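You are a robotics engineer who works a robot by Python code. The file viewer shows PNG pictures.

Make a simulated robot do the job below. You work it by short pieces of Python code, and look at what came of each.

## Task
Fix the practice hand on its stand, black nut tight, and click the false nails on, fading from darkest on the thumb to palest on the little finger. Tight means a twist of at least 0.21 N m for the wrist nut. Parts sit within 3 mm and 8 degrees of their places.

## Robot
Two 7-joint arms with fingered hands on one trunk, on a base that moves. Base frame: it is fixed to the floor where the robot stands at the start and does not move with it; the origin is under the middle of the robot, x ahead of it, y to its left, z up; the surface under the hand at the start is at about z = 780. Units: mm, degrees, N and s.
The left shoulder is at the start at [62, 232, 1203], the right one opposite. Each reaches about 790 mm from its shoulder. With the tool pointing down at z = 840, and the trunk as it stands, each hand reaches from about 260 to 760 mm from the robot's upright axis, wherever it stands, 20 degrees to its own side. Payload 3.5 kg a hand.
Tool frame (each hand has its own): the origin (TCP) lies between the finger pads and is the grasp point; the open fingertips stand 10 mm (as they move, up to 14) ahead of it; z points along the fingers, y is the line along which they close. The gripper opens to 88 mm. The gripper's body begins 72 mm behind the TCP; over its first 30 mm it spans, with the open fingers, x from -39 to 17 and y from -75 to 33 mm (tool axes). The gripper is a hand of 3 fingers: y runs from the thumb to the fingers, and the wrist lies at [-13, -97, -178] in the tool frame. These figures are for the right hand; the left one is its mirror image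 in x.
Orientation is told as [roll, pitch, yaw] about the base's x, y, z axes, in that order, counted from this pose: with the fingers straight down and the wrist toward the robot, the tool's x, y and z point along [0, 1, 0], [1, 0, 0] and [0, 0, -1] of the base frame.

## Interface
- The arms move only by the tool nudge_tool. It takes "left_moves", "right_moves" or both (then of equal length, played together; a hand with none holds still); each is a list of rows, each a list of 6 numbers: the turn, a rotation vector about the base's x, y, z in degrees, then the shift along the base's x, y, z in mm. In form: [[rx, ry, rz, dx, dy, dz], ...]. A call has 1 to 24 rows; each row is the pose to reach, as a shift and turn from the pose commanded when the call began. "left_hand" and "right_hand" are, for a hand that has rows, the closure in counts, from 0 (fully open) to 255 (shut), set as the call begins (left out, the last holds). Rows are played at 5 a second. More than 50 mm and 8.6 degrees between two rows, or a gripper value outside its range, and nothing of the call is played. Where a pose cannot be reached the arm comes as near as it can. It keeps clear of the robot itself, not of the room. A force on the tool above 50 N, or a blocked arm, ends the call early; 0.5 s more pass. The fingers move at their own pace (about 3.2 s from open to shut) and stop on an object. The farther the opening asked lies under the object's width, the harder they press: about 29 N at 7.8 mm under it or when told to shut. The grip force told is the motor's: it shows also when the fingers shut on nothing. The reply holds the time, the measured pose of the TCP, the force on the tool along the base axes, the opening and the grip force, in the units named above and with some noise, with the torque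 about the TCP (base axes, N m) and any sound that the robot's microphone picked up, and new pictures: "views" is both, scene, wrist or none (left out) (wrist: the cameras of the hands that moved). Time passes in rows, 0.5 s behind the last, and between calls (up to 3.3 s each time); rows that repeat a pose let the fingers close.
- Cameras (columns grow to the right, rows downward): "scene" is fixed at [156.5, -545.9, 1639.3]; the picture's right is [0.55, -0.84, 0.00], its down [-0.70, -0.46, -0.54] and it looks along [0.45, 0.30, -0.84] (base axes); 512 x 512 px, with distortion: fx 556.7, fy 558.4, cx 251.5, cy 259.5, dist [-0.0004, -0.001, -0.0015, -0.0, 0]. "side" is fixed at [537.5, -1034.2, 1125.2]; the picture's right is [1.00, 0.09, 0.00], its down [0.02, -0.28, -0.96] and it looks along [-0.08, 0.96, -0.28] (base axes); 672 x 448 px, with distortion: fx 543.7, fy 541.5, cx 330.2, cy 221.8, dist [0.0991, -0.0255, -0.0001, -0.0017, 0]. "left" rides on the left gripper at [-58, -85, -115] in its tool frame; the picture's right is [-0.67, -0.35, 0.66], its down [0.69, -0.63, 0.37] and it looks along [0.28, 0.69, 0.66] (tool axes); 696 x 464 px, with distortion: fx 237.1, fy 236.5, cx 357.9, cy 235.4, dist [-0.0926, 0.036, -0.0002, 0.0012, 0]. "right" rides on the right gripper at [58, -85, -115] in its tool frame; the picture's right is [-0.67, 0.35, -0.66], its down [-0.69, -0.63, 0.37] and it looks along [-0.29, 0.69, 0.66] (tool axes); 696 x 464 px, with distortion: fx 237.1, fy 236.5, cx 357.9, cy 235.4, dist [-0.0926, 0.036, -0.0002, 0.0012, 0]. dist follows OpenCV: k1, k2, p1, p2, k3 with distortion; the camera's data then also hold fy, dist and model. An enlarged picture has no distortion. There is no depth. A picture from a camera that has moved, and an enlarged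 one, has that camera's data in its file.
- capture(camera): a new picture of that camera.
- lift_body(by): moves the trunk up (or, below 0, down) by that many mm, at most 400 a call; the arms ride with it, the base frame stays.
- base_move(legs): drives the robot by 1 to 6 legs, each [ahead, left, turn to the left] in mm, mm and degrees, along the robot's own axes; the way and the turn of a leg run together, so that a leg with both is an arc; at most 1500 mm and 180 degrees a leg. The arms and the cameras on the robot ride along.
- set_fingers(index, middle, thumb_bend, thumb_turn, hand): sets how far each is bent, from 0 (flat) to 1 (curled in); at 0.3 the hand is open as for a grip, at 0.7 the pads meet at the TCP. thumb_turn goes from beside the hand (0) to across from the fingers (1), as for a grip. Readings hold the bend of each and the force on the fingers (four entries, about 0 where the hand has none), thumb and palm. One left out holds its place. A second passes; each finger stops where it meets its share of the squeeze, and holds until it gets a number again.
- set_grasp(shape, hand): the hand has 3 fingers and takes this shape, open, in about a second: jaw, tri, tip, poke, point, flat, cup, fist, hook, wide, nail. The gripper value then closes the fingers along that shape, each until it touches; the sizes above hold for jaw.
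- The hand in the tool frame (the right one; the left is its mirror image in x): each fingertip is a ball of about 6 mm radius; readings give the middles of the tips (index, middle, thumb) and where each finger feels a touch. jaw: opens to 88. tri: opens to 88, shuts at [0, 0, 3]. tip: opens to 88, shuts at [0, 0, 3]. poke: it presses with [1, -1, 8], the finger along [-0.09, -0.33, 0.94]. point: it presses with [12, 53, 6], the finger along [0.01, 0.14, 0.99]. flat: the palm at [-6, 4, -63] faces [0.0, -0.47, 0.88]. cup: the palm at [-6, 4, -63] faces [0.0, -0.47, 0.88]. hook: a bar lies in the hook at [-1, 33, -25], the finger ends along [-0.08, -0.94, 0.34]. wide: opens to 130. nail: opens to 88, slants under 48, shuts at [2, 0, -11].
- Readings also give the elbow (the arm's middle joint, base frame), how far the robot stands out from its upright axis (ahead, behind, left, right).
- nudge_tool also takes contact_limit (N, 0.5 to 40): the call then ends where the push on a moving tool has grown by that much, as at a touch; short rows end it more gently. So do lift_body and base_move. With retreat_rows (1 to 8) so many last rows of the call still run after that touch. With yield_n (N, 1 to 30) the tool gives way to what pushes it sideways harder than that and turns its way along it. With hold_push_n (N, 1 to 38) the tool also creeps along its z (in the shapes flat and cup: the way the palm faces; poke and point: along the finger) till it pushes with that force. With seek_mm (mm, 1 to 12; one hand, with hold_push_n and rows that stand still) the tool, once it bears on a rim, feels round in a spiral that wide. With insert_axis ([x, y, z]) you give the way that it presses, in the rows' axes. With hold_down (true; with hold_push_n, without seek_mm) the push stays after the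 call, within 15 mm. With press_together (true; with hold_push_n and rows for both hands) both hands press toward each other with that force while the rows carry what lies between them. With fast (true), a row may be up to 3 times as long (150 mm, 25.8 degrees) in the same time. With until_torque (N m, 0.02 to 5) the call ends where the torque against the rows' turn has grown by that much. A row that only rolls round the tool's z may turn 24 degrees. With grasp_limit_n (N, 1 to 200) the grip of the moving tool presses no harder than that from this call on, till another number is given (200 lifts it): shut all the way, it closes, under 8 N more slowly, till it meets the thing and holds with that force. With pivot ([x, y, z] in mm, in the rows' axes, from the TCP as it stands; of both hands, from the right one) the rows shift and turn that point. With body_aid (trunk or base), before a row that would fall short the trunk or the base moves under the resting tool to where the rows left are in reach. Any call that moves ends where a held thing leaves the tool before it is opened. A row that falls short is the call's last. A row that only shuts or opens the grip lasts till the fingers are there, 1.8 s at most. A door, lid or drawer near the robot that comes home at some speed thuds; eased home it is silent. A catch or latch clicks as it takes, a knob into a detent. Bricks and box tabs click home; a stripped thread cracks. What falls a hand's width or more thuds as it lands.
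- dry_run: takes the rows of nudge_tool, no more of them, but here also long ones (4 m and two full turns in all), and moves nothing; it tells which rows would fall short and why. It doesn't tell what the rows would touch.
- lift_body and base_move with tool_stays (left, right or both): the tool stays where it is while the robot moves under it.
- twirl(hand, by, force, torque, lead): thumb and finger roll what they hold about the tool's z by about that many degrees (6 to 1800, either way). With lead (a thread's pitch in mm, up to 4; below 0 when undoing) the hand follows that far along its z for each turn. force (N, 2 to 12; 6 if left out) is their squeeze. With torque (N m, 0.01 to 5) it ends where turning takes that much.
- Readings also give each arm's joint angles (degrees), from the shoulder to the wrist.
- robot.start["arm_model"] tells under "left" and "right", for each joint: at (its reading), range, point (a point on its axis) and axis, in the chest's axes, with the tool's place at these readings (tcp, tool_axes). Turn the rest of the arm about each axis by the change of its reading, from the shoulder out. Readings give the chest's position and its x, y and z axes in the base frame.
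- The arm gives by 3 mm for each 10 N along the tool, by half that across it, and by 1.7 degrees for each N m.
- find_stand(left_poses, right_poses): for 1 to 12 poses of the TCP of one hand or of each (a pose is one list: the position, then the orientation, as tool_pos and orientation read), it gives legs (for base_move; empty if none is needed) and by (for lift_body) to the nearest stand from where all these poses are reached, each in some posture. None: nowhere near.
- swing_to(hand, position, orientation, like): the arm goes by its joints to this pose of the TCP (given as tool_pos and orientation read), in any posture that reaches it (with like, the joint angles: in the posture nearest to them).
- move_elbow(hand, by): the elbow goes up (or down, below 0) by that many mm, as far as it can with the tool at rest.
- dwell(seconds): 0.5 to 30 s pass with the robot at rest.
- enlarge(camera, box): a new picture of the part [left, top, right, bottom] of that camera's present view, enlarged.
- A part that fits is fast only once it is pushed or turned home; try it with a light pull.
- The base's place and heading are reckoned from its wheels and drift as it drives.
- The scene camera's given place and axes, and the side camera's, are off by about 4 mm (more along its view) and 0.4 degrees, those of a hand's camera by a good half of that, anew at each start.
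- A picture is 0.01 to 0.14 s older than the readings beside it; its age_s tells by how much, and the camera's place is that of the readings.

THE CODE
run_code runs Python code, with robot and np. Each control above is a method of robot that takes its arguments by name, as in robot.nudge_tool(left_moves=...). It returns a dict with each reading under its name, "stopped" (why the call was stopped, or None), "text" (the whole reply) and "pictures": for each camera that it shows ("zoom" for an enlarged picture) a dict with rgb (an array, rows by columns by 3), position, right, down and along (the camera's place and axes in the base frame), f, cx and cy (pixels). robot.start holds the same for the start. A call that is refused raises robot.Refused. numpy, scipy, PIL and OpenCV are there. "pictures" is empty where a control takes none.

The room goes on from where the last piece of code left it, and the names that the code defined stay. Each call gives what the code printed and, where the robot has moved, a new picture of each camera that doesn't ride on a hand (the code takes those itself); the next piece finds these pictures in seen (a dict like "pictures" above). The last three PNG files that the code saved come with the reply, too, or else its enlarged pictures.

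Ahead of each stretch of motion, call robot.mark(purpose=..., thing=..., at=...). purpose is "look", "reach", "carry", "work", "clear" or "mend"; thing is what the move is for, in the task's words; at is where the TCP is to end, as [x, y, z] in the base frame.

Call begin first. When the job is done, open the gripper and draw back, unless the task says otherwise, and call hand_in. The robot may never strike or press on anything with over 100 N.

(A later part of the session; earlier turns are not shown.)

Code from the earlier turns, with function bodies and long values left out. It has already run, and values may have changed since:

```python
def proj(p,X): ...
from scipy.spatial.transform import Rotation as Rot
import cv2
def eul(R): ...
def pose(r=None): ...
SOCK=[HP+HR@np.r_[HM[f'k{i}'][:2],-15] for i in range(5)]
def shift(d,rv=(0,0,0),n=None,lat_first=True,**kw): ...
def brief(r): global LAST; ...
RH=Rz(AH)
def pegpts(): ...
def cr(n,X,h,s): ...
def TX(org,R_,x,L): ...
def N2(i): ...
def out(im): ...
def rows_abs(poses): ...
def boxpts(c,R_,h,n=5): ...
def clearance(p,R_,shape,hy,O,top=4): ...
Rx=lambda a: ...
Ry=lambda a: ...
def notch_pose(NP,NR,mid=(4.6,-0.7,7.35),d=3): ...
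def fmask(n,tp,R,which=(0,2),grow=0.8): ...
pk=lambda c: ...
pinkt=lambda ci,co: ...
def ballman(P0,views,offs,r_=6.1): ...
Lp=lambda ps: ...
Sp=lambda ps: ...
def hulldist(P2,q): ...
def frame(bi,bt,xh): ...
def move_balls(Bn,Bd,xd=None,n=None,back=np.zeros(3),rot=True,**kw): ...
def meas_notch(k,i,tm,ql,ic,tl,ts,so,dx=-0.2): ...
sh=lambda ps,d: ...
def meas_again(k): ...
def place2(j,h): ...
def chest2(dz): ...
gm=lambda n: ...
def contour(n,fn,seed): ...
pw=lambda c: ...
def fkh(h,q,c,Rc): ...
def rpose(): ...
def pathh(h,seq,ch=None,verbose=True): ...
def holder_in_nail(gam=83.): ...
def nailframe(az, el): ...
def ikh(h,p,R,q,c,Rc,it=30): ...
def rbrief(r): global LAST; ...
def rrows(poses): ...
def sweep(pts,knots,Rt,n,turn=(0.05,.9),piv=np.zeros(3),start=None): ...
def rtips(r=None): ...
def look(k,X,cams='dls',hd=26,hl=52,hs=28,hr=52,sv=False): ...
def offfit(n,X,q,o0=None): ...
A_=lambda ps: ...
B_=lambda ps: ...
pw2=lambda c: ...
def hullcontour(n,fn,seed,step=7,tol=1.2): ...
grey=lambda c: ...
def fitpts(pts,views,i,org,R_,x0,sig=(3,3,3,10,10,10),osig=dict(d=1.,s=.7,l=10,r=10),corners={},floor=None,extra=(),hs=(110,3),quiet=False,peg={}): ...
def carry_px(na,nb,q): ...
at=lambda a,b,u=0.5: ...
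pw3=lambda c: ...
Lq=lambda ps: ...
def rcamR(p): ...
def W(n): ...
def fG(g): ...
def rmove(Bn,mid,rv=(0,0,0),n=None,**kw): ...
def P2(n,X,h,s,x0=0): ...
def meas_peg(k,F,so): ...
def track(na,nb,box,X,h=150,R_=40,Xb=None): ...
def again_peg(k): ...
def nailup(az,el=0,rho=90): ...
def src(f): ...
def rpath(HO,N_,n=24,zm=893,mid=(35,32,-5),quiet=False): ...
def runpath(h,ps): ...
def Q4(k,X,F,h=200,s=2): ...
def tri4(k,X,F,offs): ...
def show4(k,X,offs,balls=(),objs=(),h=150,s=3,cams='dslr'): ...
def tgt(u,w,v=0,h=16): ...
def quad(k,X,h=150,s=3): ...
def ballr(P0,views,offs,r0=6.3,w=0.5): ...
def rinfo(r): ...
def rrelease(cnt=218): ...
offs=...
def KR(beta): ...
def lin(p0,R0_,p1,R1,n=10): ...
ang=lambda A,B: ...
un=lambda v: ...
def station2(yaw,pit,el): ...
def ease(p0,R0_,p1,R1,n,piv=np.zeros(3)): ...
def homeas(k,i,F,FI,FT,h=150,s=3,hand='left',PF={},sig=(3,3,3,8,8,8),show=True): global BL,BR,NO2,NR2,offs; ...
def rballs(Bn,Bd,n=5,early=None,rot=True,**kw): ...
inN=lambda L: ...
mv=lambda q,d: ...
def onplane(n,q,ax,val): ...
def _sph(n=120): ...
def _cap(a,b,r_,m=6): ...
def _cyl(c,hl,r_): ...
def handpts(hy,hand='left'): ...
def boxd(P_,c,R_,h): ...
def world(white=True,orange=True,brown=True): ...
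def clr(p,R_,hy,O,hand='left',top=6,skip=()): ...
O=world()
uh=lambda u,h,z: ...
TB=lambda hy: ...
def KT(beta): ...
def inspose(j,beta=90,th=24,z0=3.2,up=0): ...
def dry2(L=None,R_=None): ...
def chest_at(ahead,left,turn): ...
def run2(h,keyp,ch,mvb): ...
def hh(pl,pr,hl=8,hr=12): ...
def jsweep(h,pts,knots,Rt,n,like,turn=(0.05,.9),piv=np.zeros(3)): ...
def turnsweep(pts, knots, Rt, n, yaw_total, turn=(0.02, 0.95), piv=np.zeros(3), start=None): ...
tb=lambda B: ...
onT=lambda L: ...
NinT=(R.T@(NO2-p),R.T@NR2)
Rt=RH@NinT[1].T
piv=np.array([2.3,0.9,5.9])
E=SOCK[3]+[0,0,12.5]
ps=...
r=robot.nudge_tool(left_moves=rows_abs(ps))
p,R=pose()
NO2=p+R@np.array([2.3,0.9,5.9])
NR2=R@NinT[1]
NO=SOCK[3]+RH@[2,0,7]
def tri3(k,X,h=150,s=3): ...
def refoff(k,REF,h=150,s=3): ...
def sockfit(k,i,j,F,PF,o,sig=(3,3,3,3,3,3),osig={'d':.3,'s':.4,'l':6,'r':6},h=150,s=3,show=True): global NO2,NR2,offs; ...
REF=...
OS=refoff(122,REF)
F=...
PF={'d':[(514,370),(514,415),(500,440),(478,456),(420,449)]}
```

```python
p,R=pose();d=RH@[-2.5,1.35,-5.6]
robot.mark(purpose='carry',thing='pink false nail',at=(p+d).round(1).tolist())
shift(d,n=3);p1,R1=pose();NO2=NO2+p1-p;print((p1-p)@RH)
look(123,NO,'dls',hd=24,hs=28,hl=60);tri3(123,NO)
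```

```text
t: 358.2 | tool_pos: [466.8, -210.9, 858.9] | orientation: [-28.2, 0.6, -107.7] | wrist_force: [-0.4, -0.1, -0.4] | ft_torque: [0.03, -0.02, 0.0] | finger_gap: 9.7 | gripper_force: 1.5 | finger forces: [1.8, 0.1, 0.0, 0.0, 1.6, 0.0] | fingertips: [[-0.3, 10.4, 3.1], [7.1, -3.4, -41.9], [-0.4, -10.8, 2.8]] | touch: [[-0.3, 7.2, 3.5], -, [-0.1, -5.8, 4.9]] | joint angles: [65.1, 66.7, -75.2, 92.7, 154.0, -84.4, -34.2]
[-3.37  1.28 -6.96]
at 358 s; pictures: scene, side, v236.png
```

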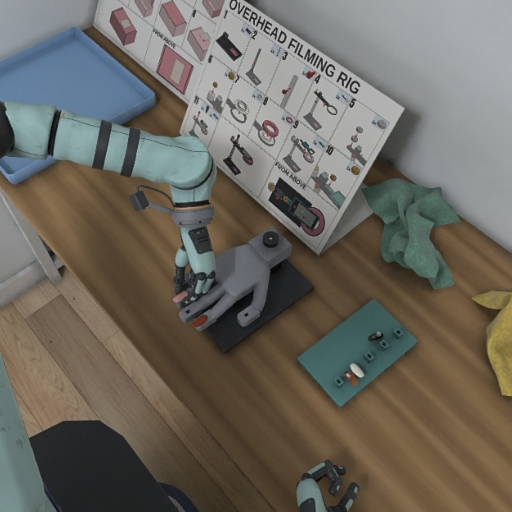

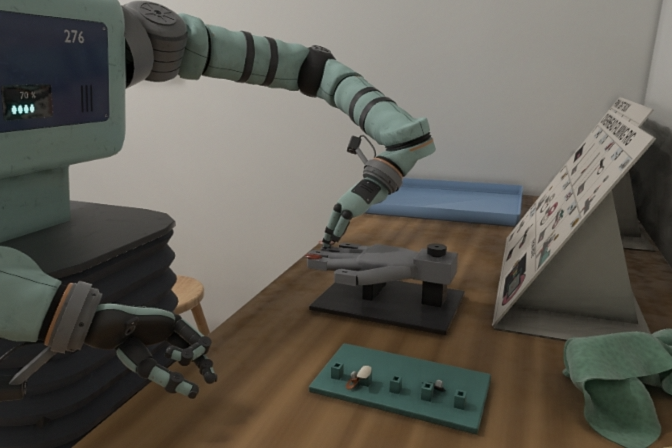

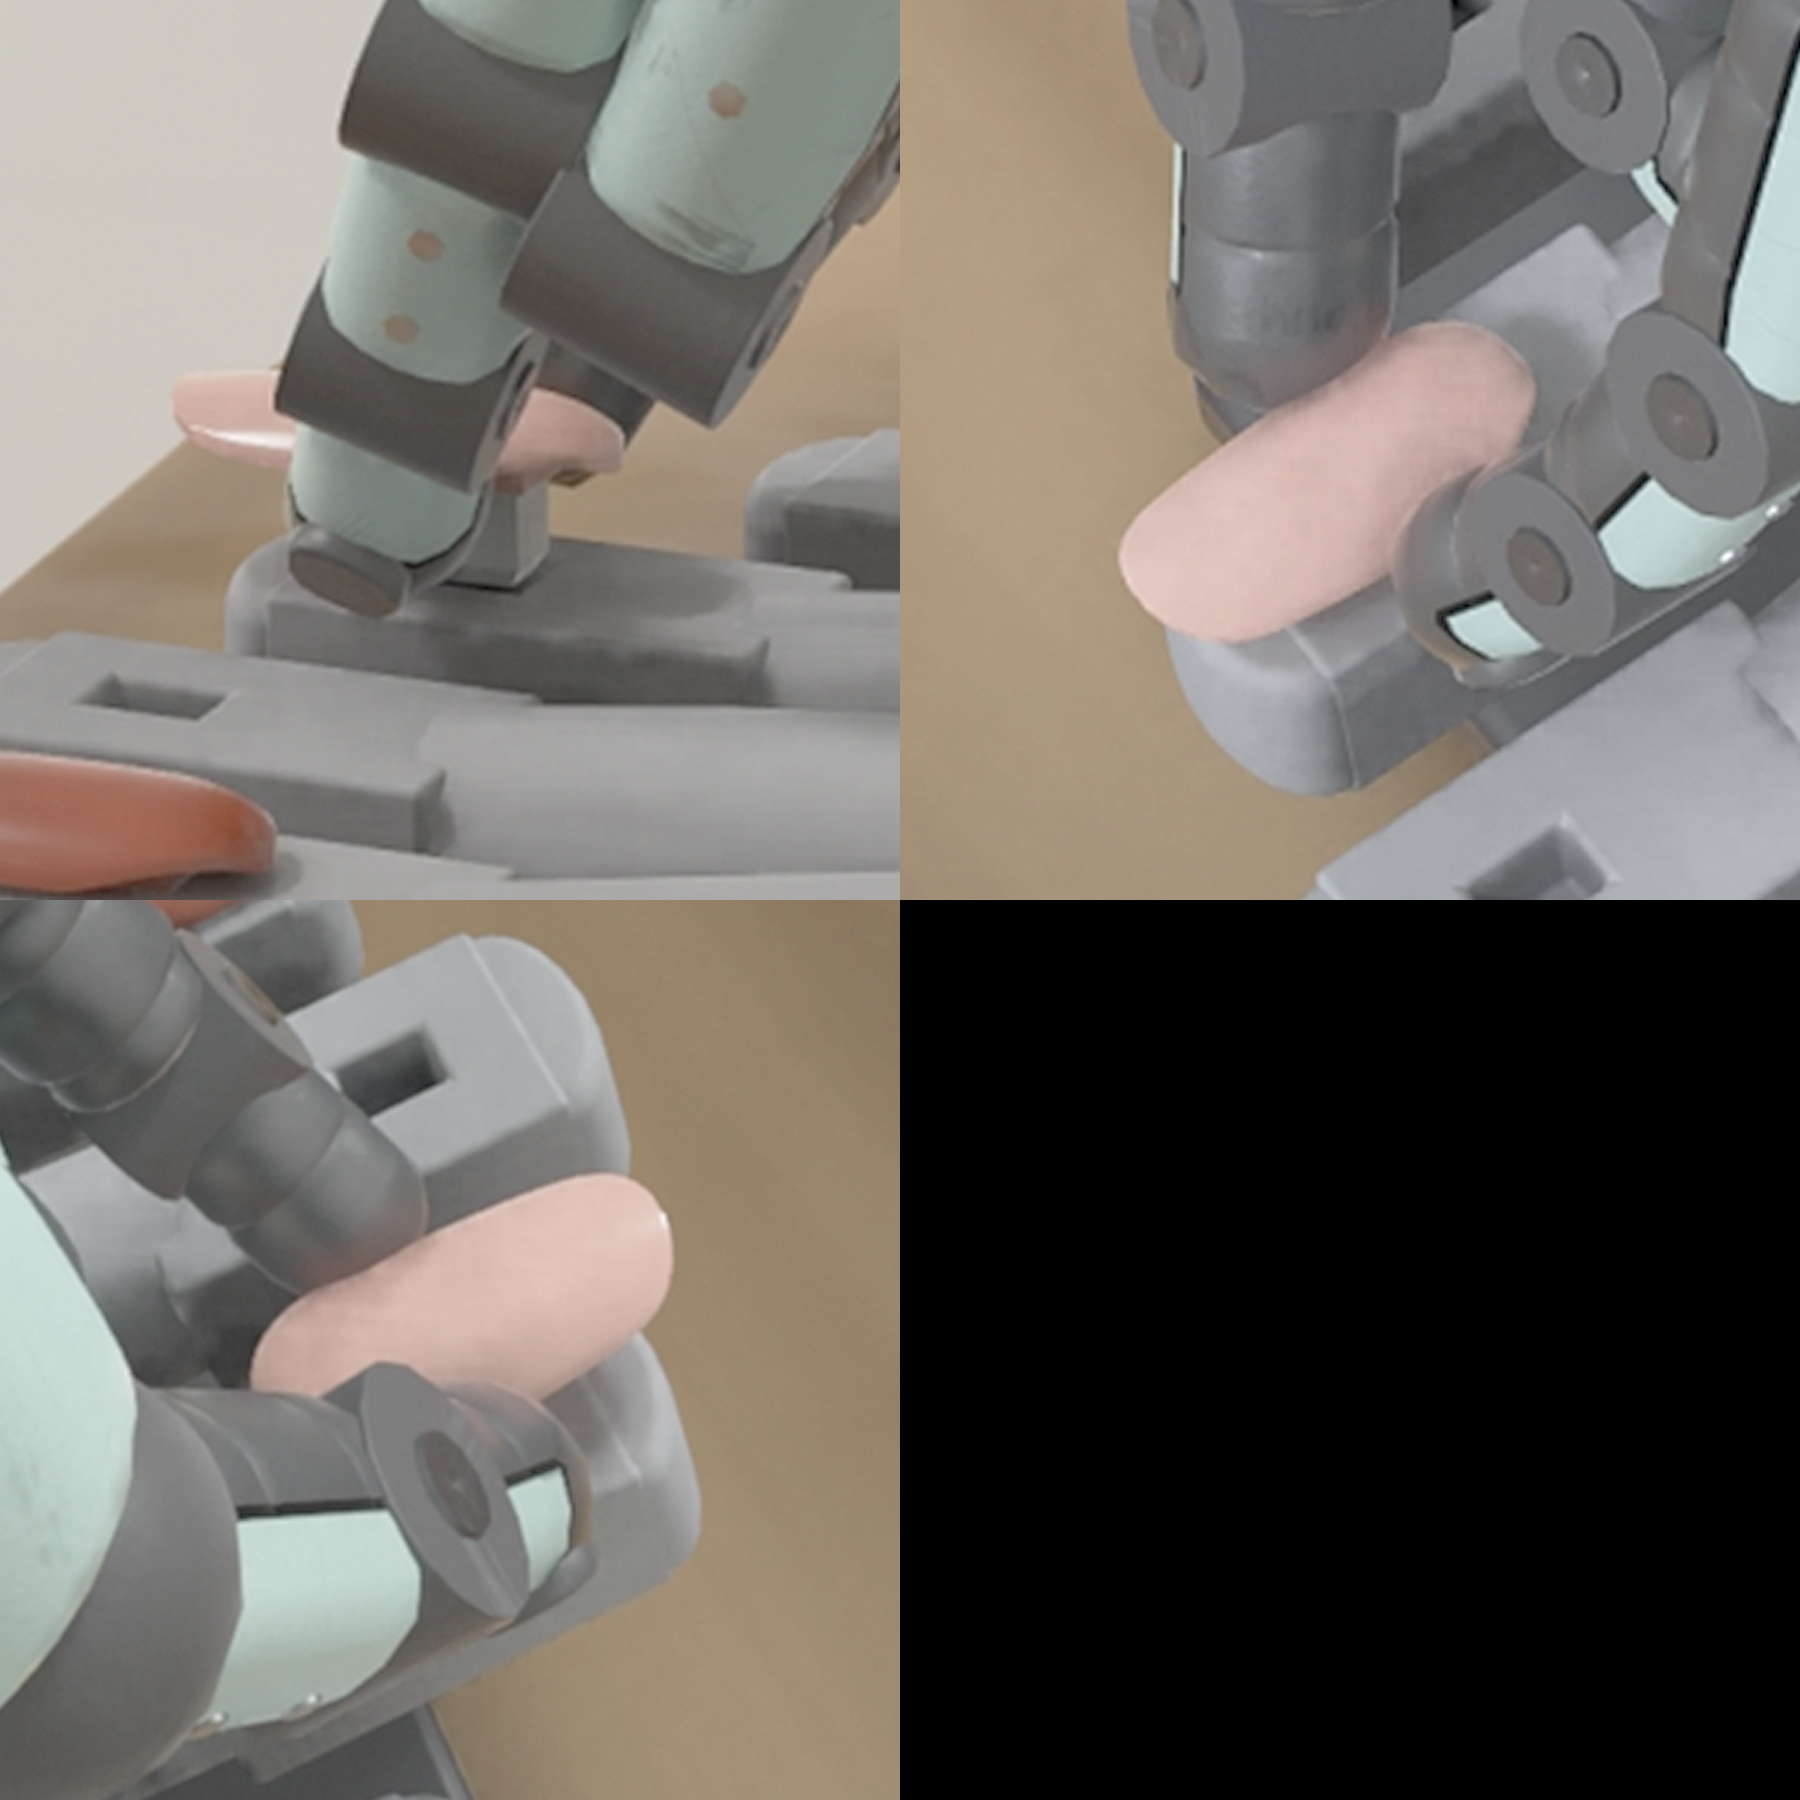

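```python
OS.update(refoff(123,{'l':[((424,1025),2,(3.6,2.5)),((452,1078),2,(3.6,-2.5)),((465,936),2,(9.5,8.5)),((566,1108),2,(9.5,-8.5)),((638,1480),3,(9.5,-8.5))]}))
OS['d']=np.array([-0.5,1.1])
F={'d':[(172,396),(183,378),(223,371),(270,372),(181,426),(218,453),(280,469),(545,390),(590,406),(622,433),(620,466)],
's':[(1118,555),(1134,517),(1189,468),(1255,422),(1335,378),(1395,337),(1450,322),(1500,334),(1534,373),(1532,418),(1505,455),(1131,595),(1164,628),(1219,642),(1279,632),(1329,609),(1384,577)],
'l':[(250,1375),(262,1335),(290,1303),(425,1234),(505,1203),(575,1178),(615,1174),(650,1190),(673,1250),(660,1300),(630,1338),(585,1368),(545,1396)]}
PF={'d':[(549,500),(549,545),(535,570),(514,586),(455,579)]}
sockfit(123,3,3,F,PF,OS)
out(cr('d123_n',SOCK[3]+[0,0,2],50,9))
```

```text
l [-0.83  5.95] [0.09 0.83]
nail [ 0.01  1.82  0.5   0.2   0.07 -0.4 ] peg tip [ 0.    1.84 -5.5 ] cost 19.0 {'d123_n': [-0.3, 1.0], 's123_n': [-1.3, 0.7], 'l123_n': [-2.1, 3.4]}
IN SOCKET origin [-0.73  1.56  6.65] peg tip [-0.84  1.75  0.65] rpy [1.87 1.01 0.43]
TCP [-2.36  1.09 13.48] nail in tool [1.78 0.51 6.79]
at 358 s; pictures: v237.png, v238.png
```

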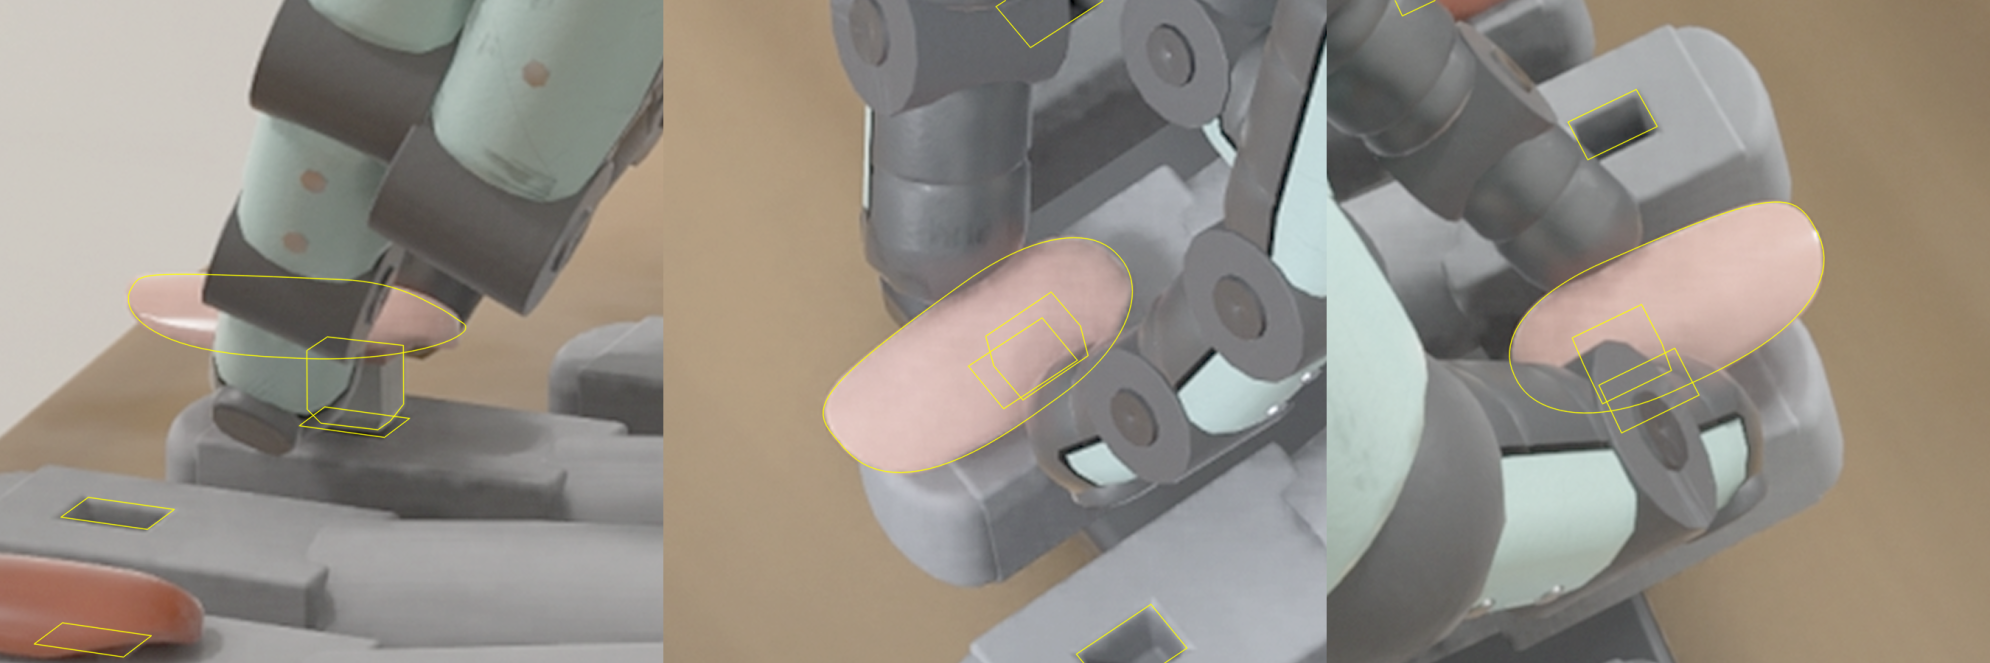

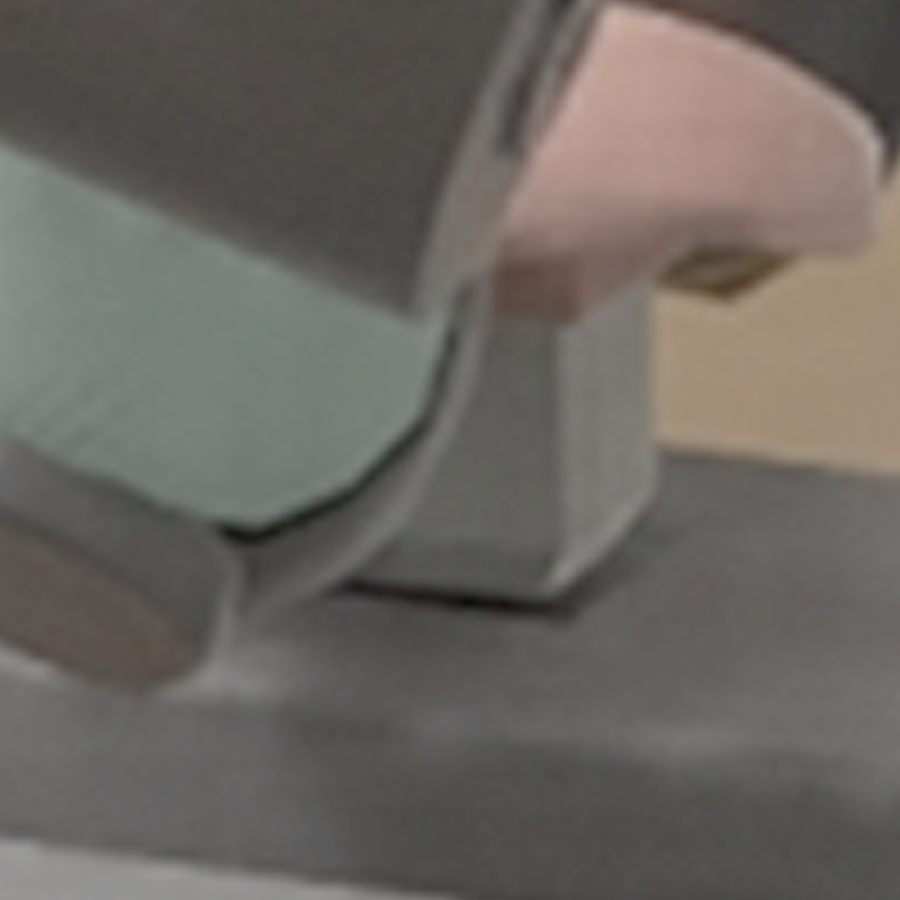

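```python
p,R=pose();d=RH@[0.75,-1.5,0.1]
robot.mark(purpose='carry',thing='pink false nail',at=(p+d).round(1).tolist())
shift(d,n=1);p1,R1=pose();NO2=NO2+p1-p;print((p1-p)@RH)
look(124,NO,'dls',hd=24,hs=28,hl=60);tri3(124,NO)
```

```text
t: 358.9 | tool_pos: [466.5, -208.5, 858.4] | orientation: [-28.2, 0.6, -107.7] | wrist_force: [0.2, -0.2, -0.2] | ft_torque: [0.02, 0.0, 0.0] | finger_gap: 9.7 | gripper_force: 1.9 | finger forces: [1.7, 0.1, 0.1, 0.1, 1.7, 0.0] | fingertips: [[-0.3, 10.4, 3.1], [7.1, -3.4, -41.9], [-0.4, -10.8, 2.8]] | touch: [[-0.6, 6.5, 3.8], -, [-0.2, -6.4, 4.4]] | joint angles: [66.5, 67.5, -77.2, 93.3, 154.8, -83.4, -35.3]
[ 2.56 -1.32  1.51]
at 359 s; pictures: scene, side, v239.png
```

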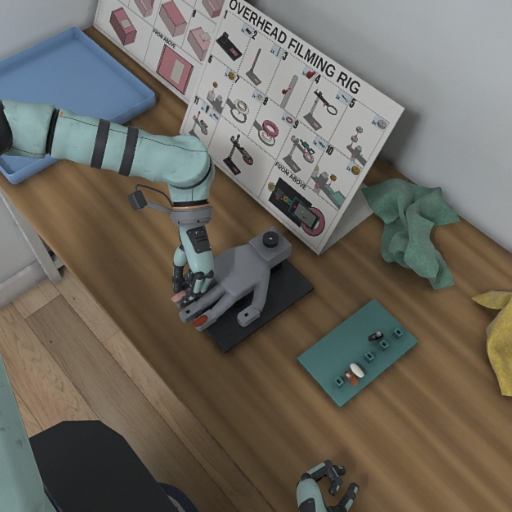

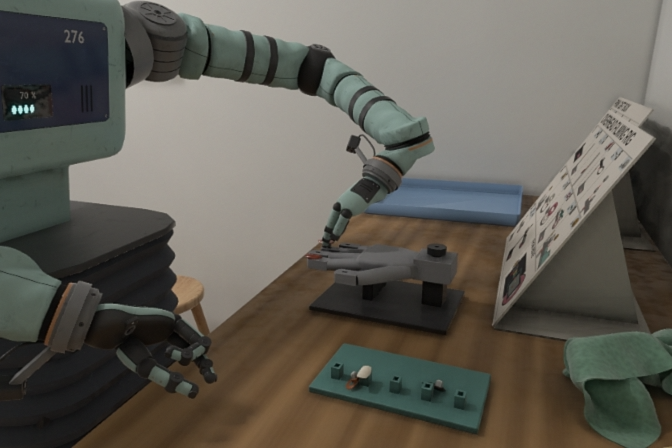

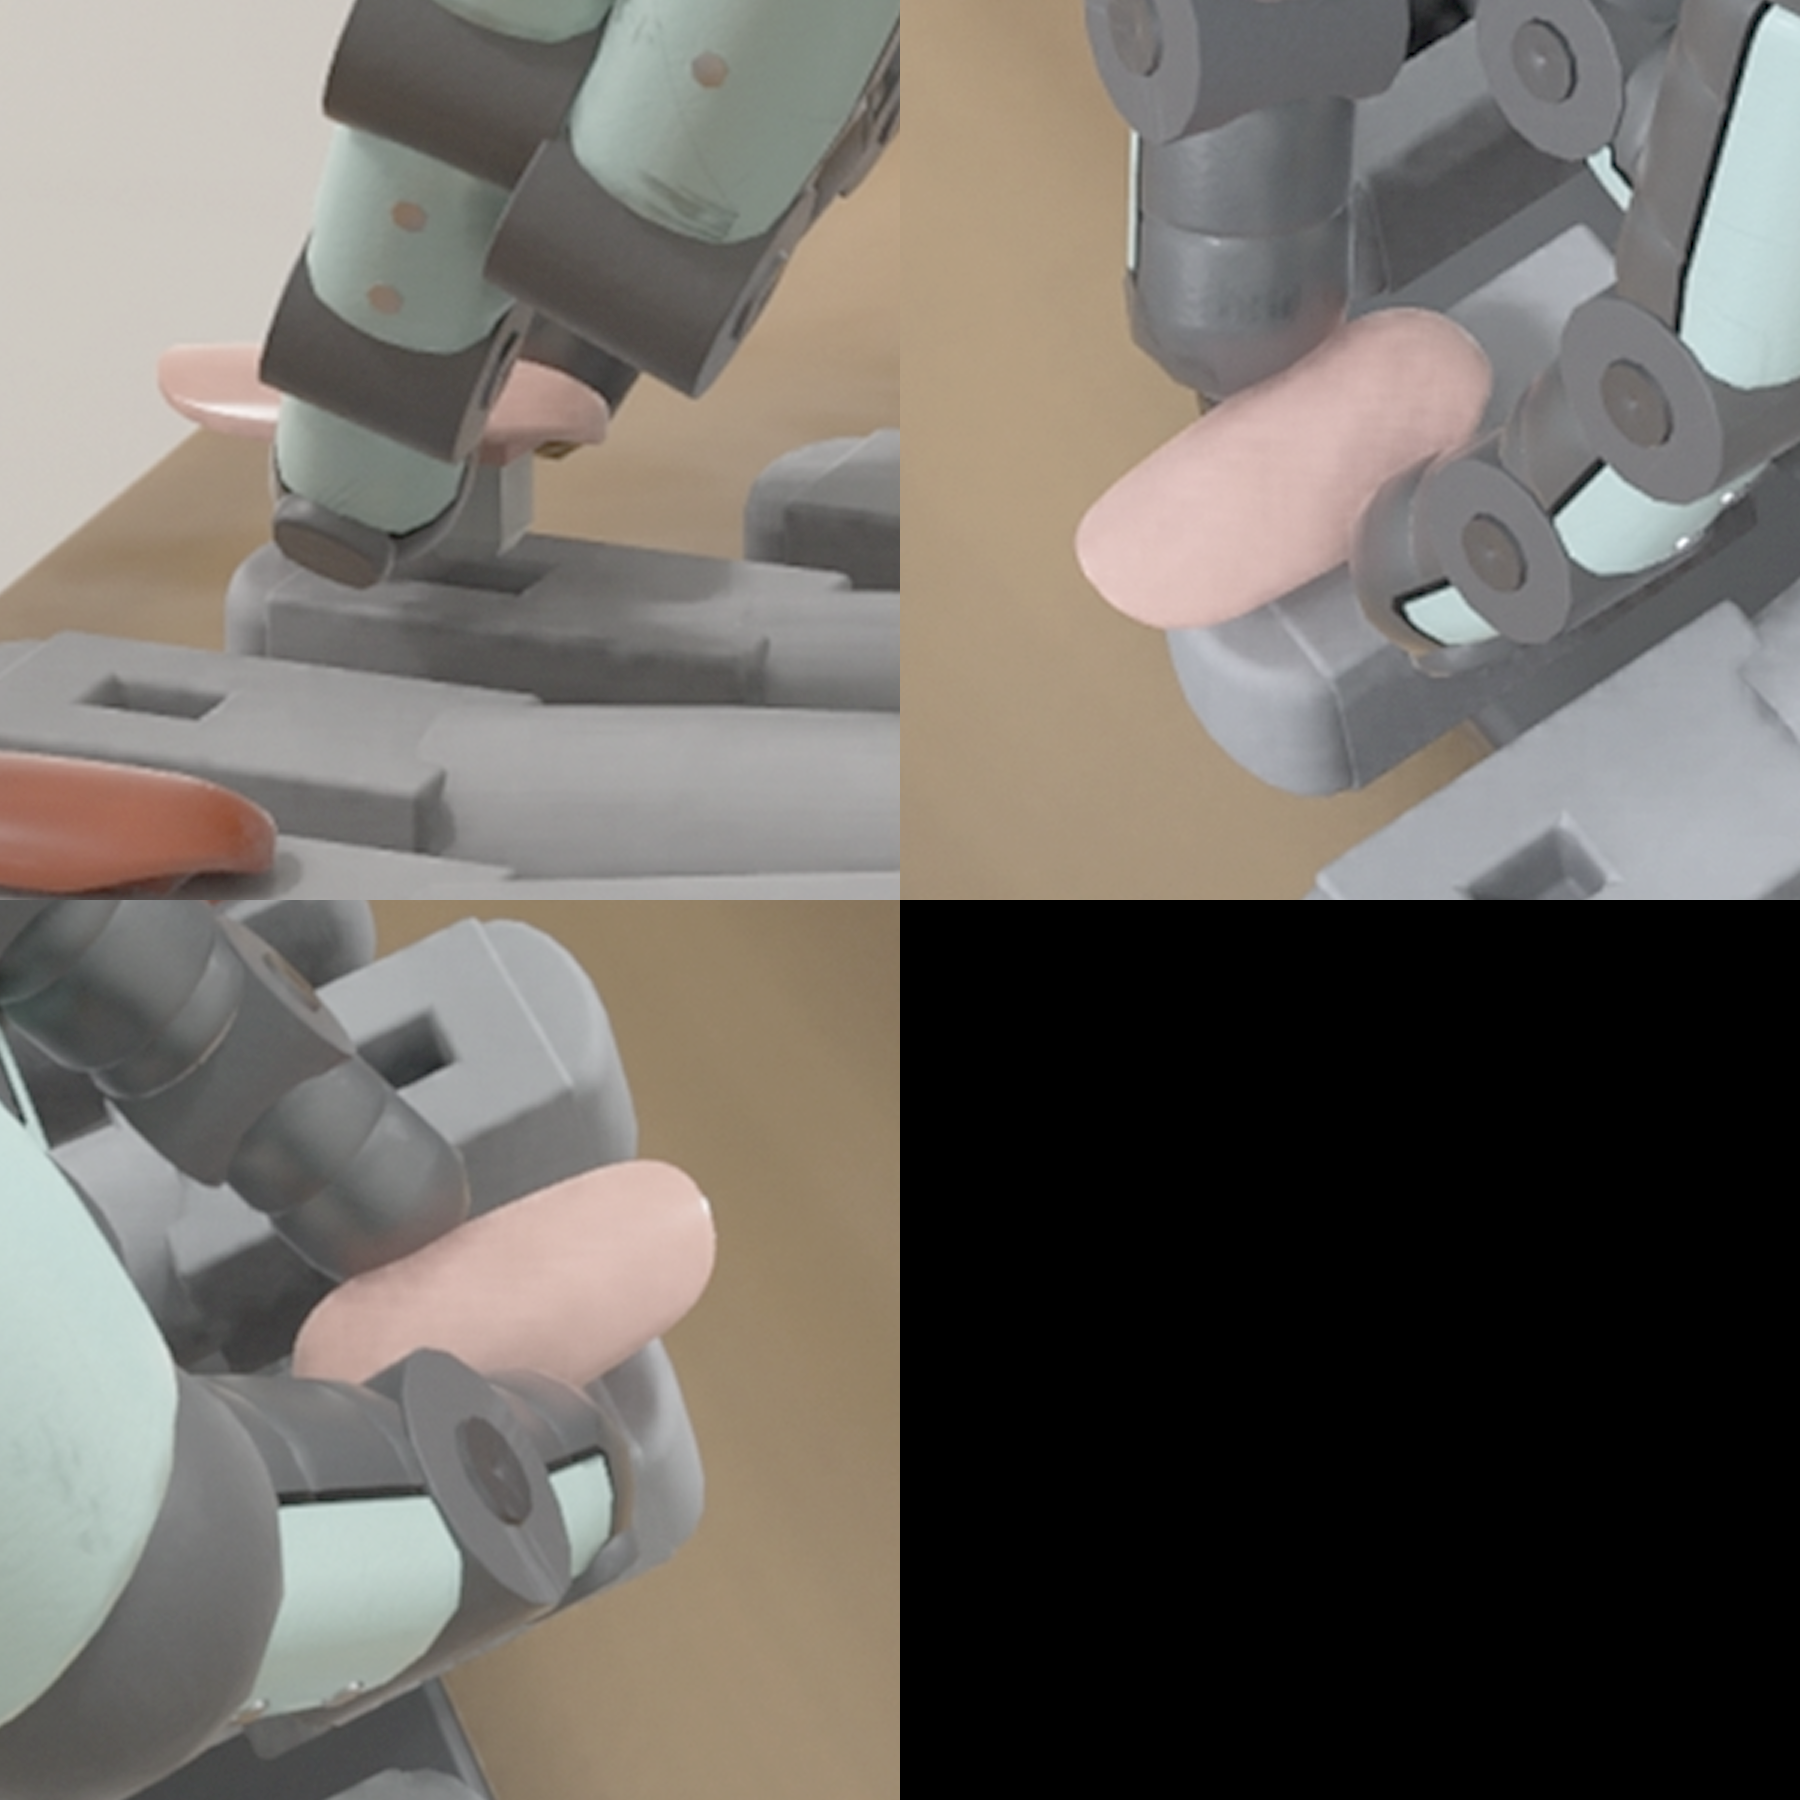

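```python
def pshift(n0,n1,X,hw=18,rng=40):
    a=W(n0)['rgb'].astype(np.float32);b=W(n1)['rgb'].astype(np.float32);c=proj(W(n0),X)[0].round().astype(int);c1=proj(W(n1),X)[0]
    T=a[c[1]-hw:c[1]+hw,c[0]-hw:c[0]+hw];S=b[c[1]-hw-rng:c[1]+hw+rng,c[0]-hw-rng:c[0]+hw+rng];m=cv2.matchTemplate(S,T,cv2.TM_CCOEFF_NORMED);_,v,_,(x,y)=cv2.minMaxLoc(m)
    f=lambda l,c_,r:0.5*(l-r)/(l-2*c_+r)
    try: d=np.array([x+f(*m[y,x-1:x+2]),y+f(*m[y-1:y+2,x])])-rng
    except Exception: d=np.array([x,y])-rng
    return d+proj(W(n0),X)[0]-c1,v
def track(k0,k1,PX,hw=18,rng=40,Rf=None):
    A=[];b=[];q=[]
    for c,X in PX.items():
        d,v=pshift(f'{c}{k0}_n',f'{c}{k1}_n',X,hw,rng);n=W(f'{c}{k1}_n');J=(proj(n,X+np.eye(3))-proj(n,X)).T;A.append(J);b.append(d);q.append((c,d.round(1).tolist(),round(v,2)))
    A=np.vstack(A);b=np.concatenate(b);x=np.linalg.lstsq(A,b,rcond=None)[0];print(q,'shift',x@(RH if Rf is None else Rf),'res',np.abs(A@x-b).max().round(2));return x
N123=SOCK[3]+RH@[-0.73,1.56,6.65]
dN=track(123,124,{'d':N123+RH@[17,0,3.5],'s':N123+RH@[17,0,3.5]})
dF=track(123,124,{'d':N123+RH@[-2,19,8],'s':N123+RH@[1,18,15]})
NO2=N123+dN;N124=NO2.copy();print((NO2-SOCK[3])@RH,(NO2-6*NR2[:,2]-SOCK[3])@RH)
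```

```text
[('d', [-4.8, -9.4], 0.98), ('s', [-14.4, -4.0], 0.99)] shift [ 1.71 -1.74  0.96] res 0.18
[('d', [-5.7, -10.0], 1.0), ('s', [-15.0, -4.7], 0.97)] shift [ 1.8  -1.83  1.01] res 0.26
[ 0.98 -0.18  7.61] [0.88 0.02 1.62]
at 359 s; pictures: none, as the robot has not moved
```

```python
KK=124
def step(d,j,n=1,nose=(17,0,3.5),fd=(-2,19,8),fs=(1,18,15),show=True,**kw):
    global KK,NO2
    p,R=pose();d=RH@np.array(d,float);r=robot.nudge_tool(left_moves=[[0,0,0,*(d*(i+1)/n).round(3).tolist()] for i in range(n)],**kw);brief(r)
    look(KK+1,NO,'dls',hd=24,hs=28,hl=60)
    dN=track(KK,KK+1,{'d':NO2+RH@nose,'s':NO2+RH@nose});track(KK,KK+1,{'d':NO2+RH@fd,'s':NO2+RH@fs})
    KK+=1;NO2=NO2+dN;print('k',KK,'origin',(NO2-SOCK[j])@RH,'tip',(NO2-6*NR2[:,2]-SOCK[j])@RH)
    if show: out(np.hstack([cr(f'{c}{KK}_n',NO,105,3) for c in 'dsl']))
robot.mark(purpose='carry',thing='pink false nail',at=(pose()[0]+RH@[-.5,0,-4]).round(1).tolist())
step([-0.55,0.05,-1.4],3)
```

```text
t: 359.3 | tool_pos: [466.4, -206.6, 858.4] | orientation: [-28.2, 0.6, -107.7] | wrist_force: [-0.7, 0.6, 0.4] | ft_torque: [0.02, -0.01, 0.04] | finger_gap: 9.7 | gripper_force: 1.5 | finger forces: [1.9, 0.0, 0.0, 0.0, 1.7, 0.0] | fingertips: [[-0.3, 10.4, 3.1], [7.1, -3.4, -41.9], [-0.4, -10.8, 2.8]] | touch: [[-0.1, 7.4, 4.1], -, [-0.6, -5.6, 3.0]] | joint angles: [66.4, 67.4, -77.2, 93.3, 154.7, -83.3, -35.4]
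[('d', [-0.7, 7.9], 0.98), ('s', [0.4, 4.5], 0.99)] shift [ 0.13  0.03 -1.44] res 0.04
[('d', [-2.1, 8.1], 1.0), ('s', [0.2, 5.0], 0.98)] shift [ 0.26  0.16 -1.39] res 0.37
k 125 origin [ 1.11 -0.15  6.17] tip [1.01 0.05 0.18]
at 359 s; pictures: scene, side, v240.png
```

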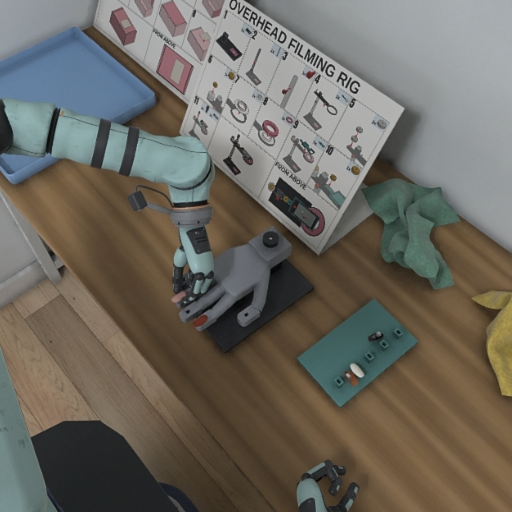

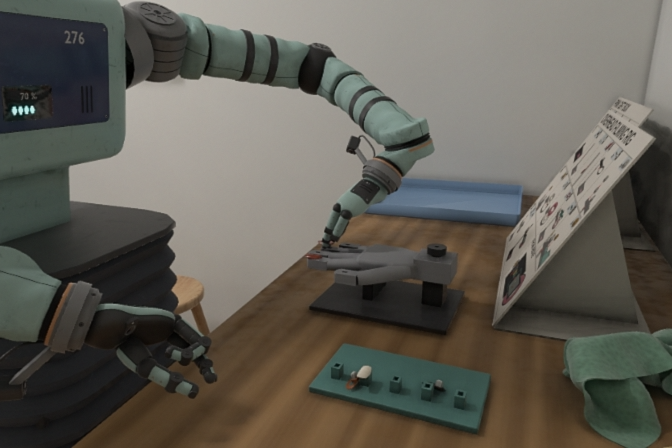

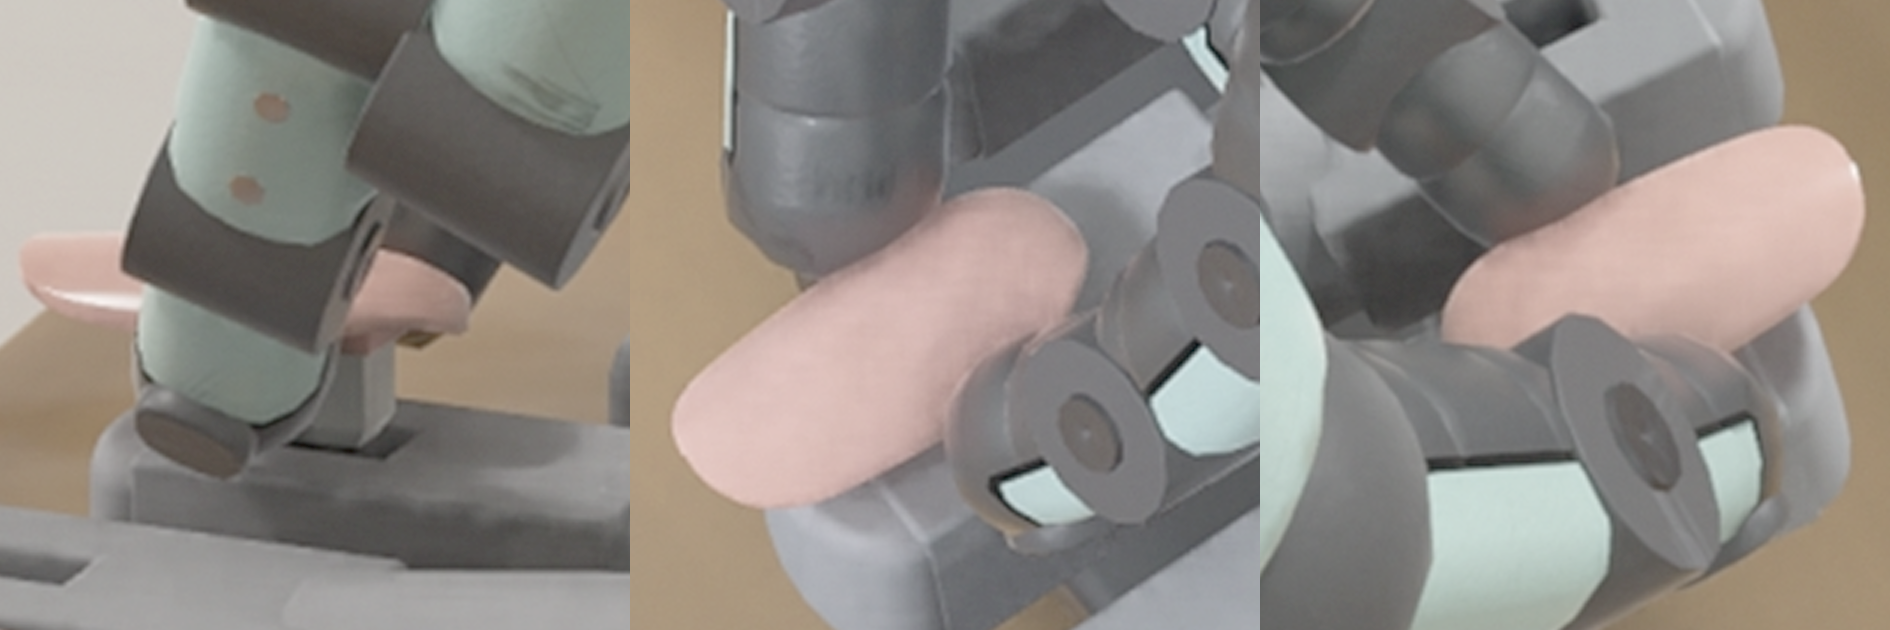

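```python
step([-0.65,0,-0.45],3)
```

```text
t: 360.0 | tool_pos: [467.5, -209.6, 857.8] | orientation: [-28.2, 0.6, -107.7] | wrist_force: [-0.3, 0.0, -0.3] | ft_torque: [0.01, -0.01, 0.03] | finger_gap: 9.7 | gripper_force: 1.6 | finger forces: [1.8, 0.1, 0.0, 0.0, 1.7, 0.0] | fingertips: [[-0.3, 10.4, 3.1], [7.1, -3.4, -41.9], [-0.4, -10.8, 2.8]] | touch: [[0.1, 6.8, 3.3], -, [-0.8, -5.7, 4.4]] | joint angles: [66.4, 67.1, -77.2, 92.8, 154.8, -83.4, -35.4]
[('d', [7.9, 2.3], 0.96), ('s', [9.2, -4.9], 0.99)] shift [-1.72  0.24 -0.07] res 0.67
[('d', [10.4, 4.9], 1.0), ('s', [9.3, -4.0], 0.96)] shift [-1.88  0.01 -0.62] res 0.11
k 126 origin [-0.61  0.09  6.1 ] tip [-0.72  0.29  0.11]
at 360 s; pictures: scene, side, v241.png
```

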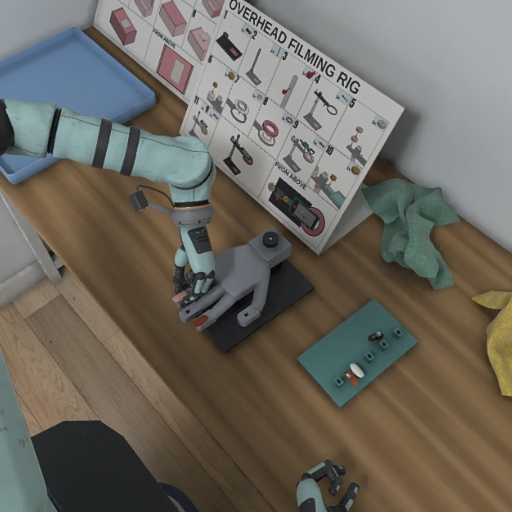

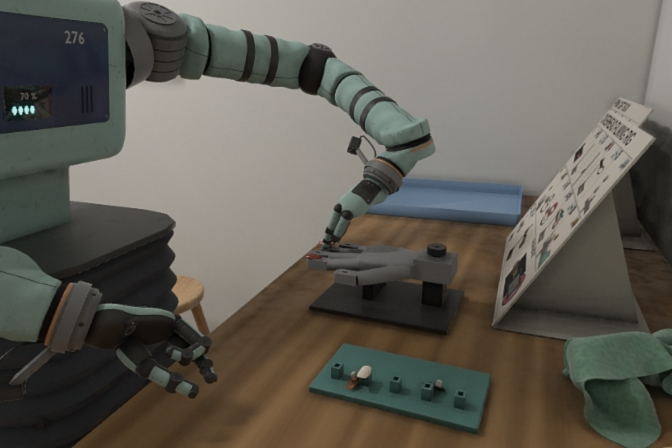

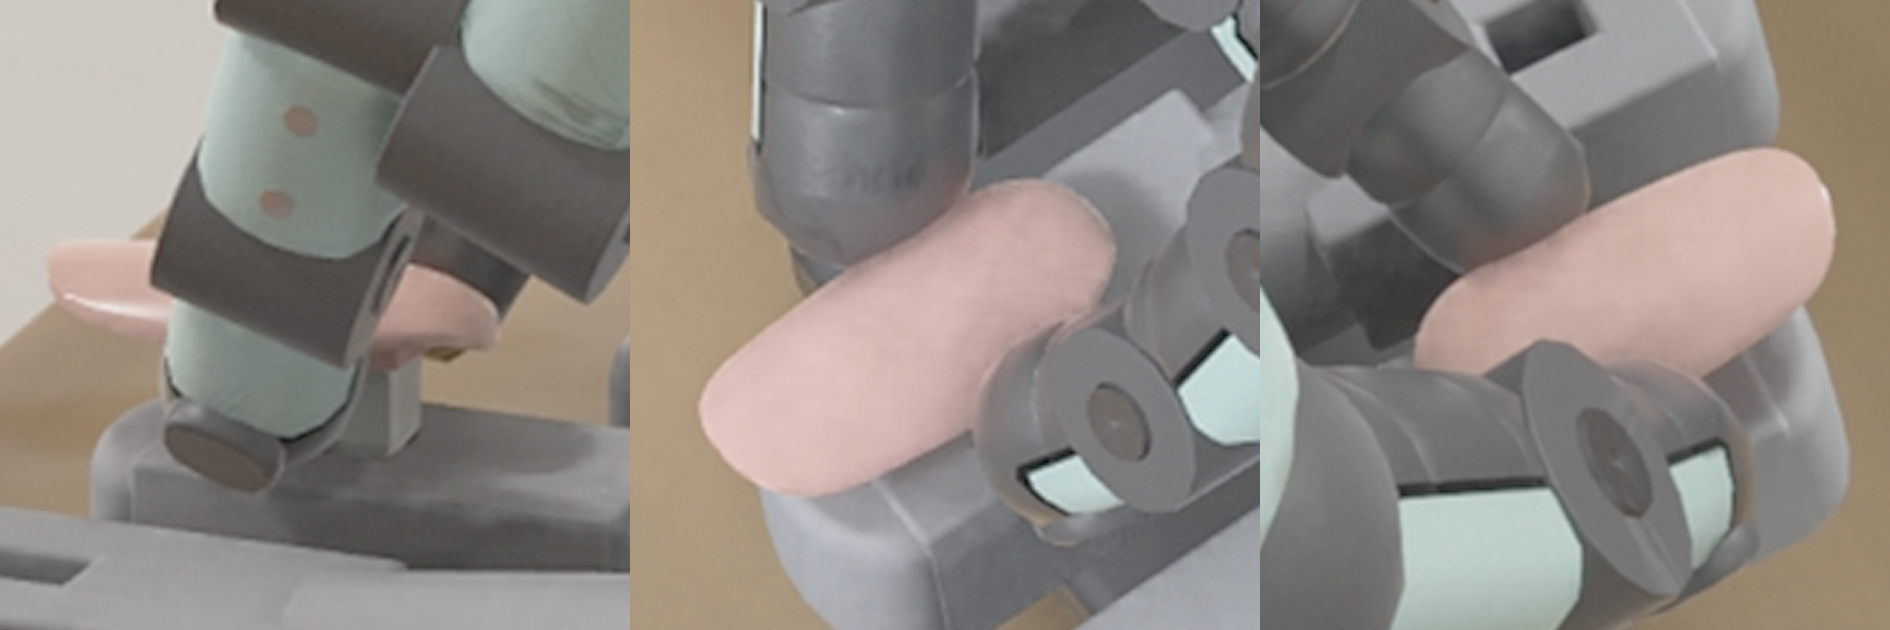

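```python
NO2=SOCK[3]+RH@[-0.7,-0.1,5.55]
step([0.3,0,-1.0],3)
```

```text
t: 360.5 | tool_pos: [467.2, -208.6, 855.7] | orientation: [-28.2, 0.6, -107.7] | wrist_force: [-0.3, -0.4, 0.6] | ft_torque: [-0.04, 0.0, -0.01] | finger_gap: 9.7 | gripper_force: 1.4 | finger forces: [2.0, 0.0, 0.1, 0.0, 1.5, 0.0] | fingertips: [[-0.3, 10.4, 3.1], [7.1, -3.4, -41.9], [-0.4, -10.8, 2.8]] | touch: [[0.1, 7.6, 4.8], -, [-0.6, -5.8, 4.5]] | joint angles: [66.2, 67.1, -77.2, 92.6, 154.7, -83.5, -35.7]
[('d', [-3.3, 5.1], 0.78), ('s', [-4.1, 1.4], 0.99)] shift [ 0.68 -0.61 -1.09] res 1.28
[('d', [0.0, 8.1], 0.99), ('s', [-3.6, 1.9], 0.95)] shift [ 0.34 -0.92 -1.72] res 0.36
k 127 origin [-0.02 -0.71  4.46] tip [-0.13 -0.52 -1.54]
at 361 s; pictures: scene, side, v242.png
```

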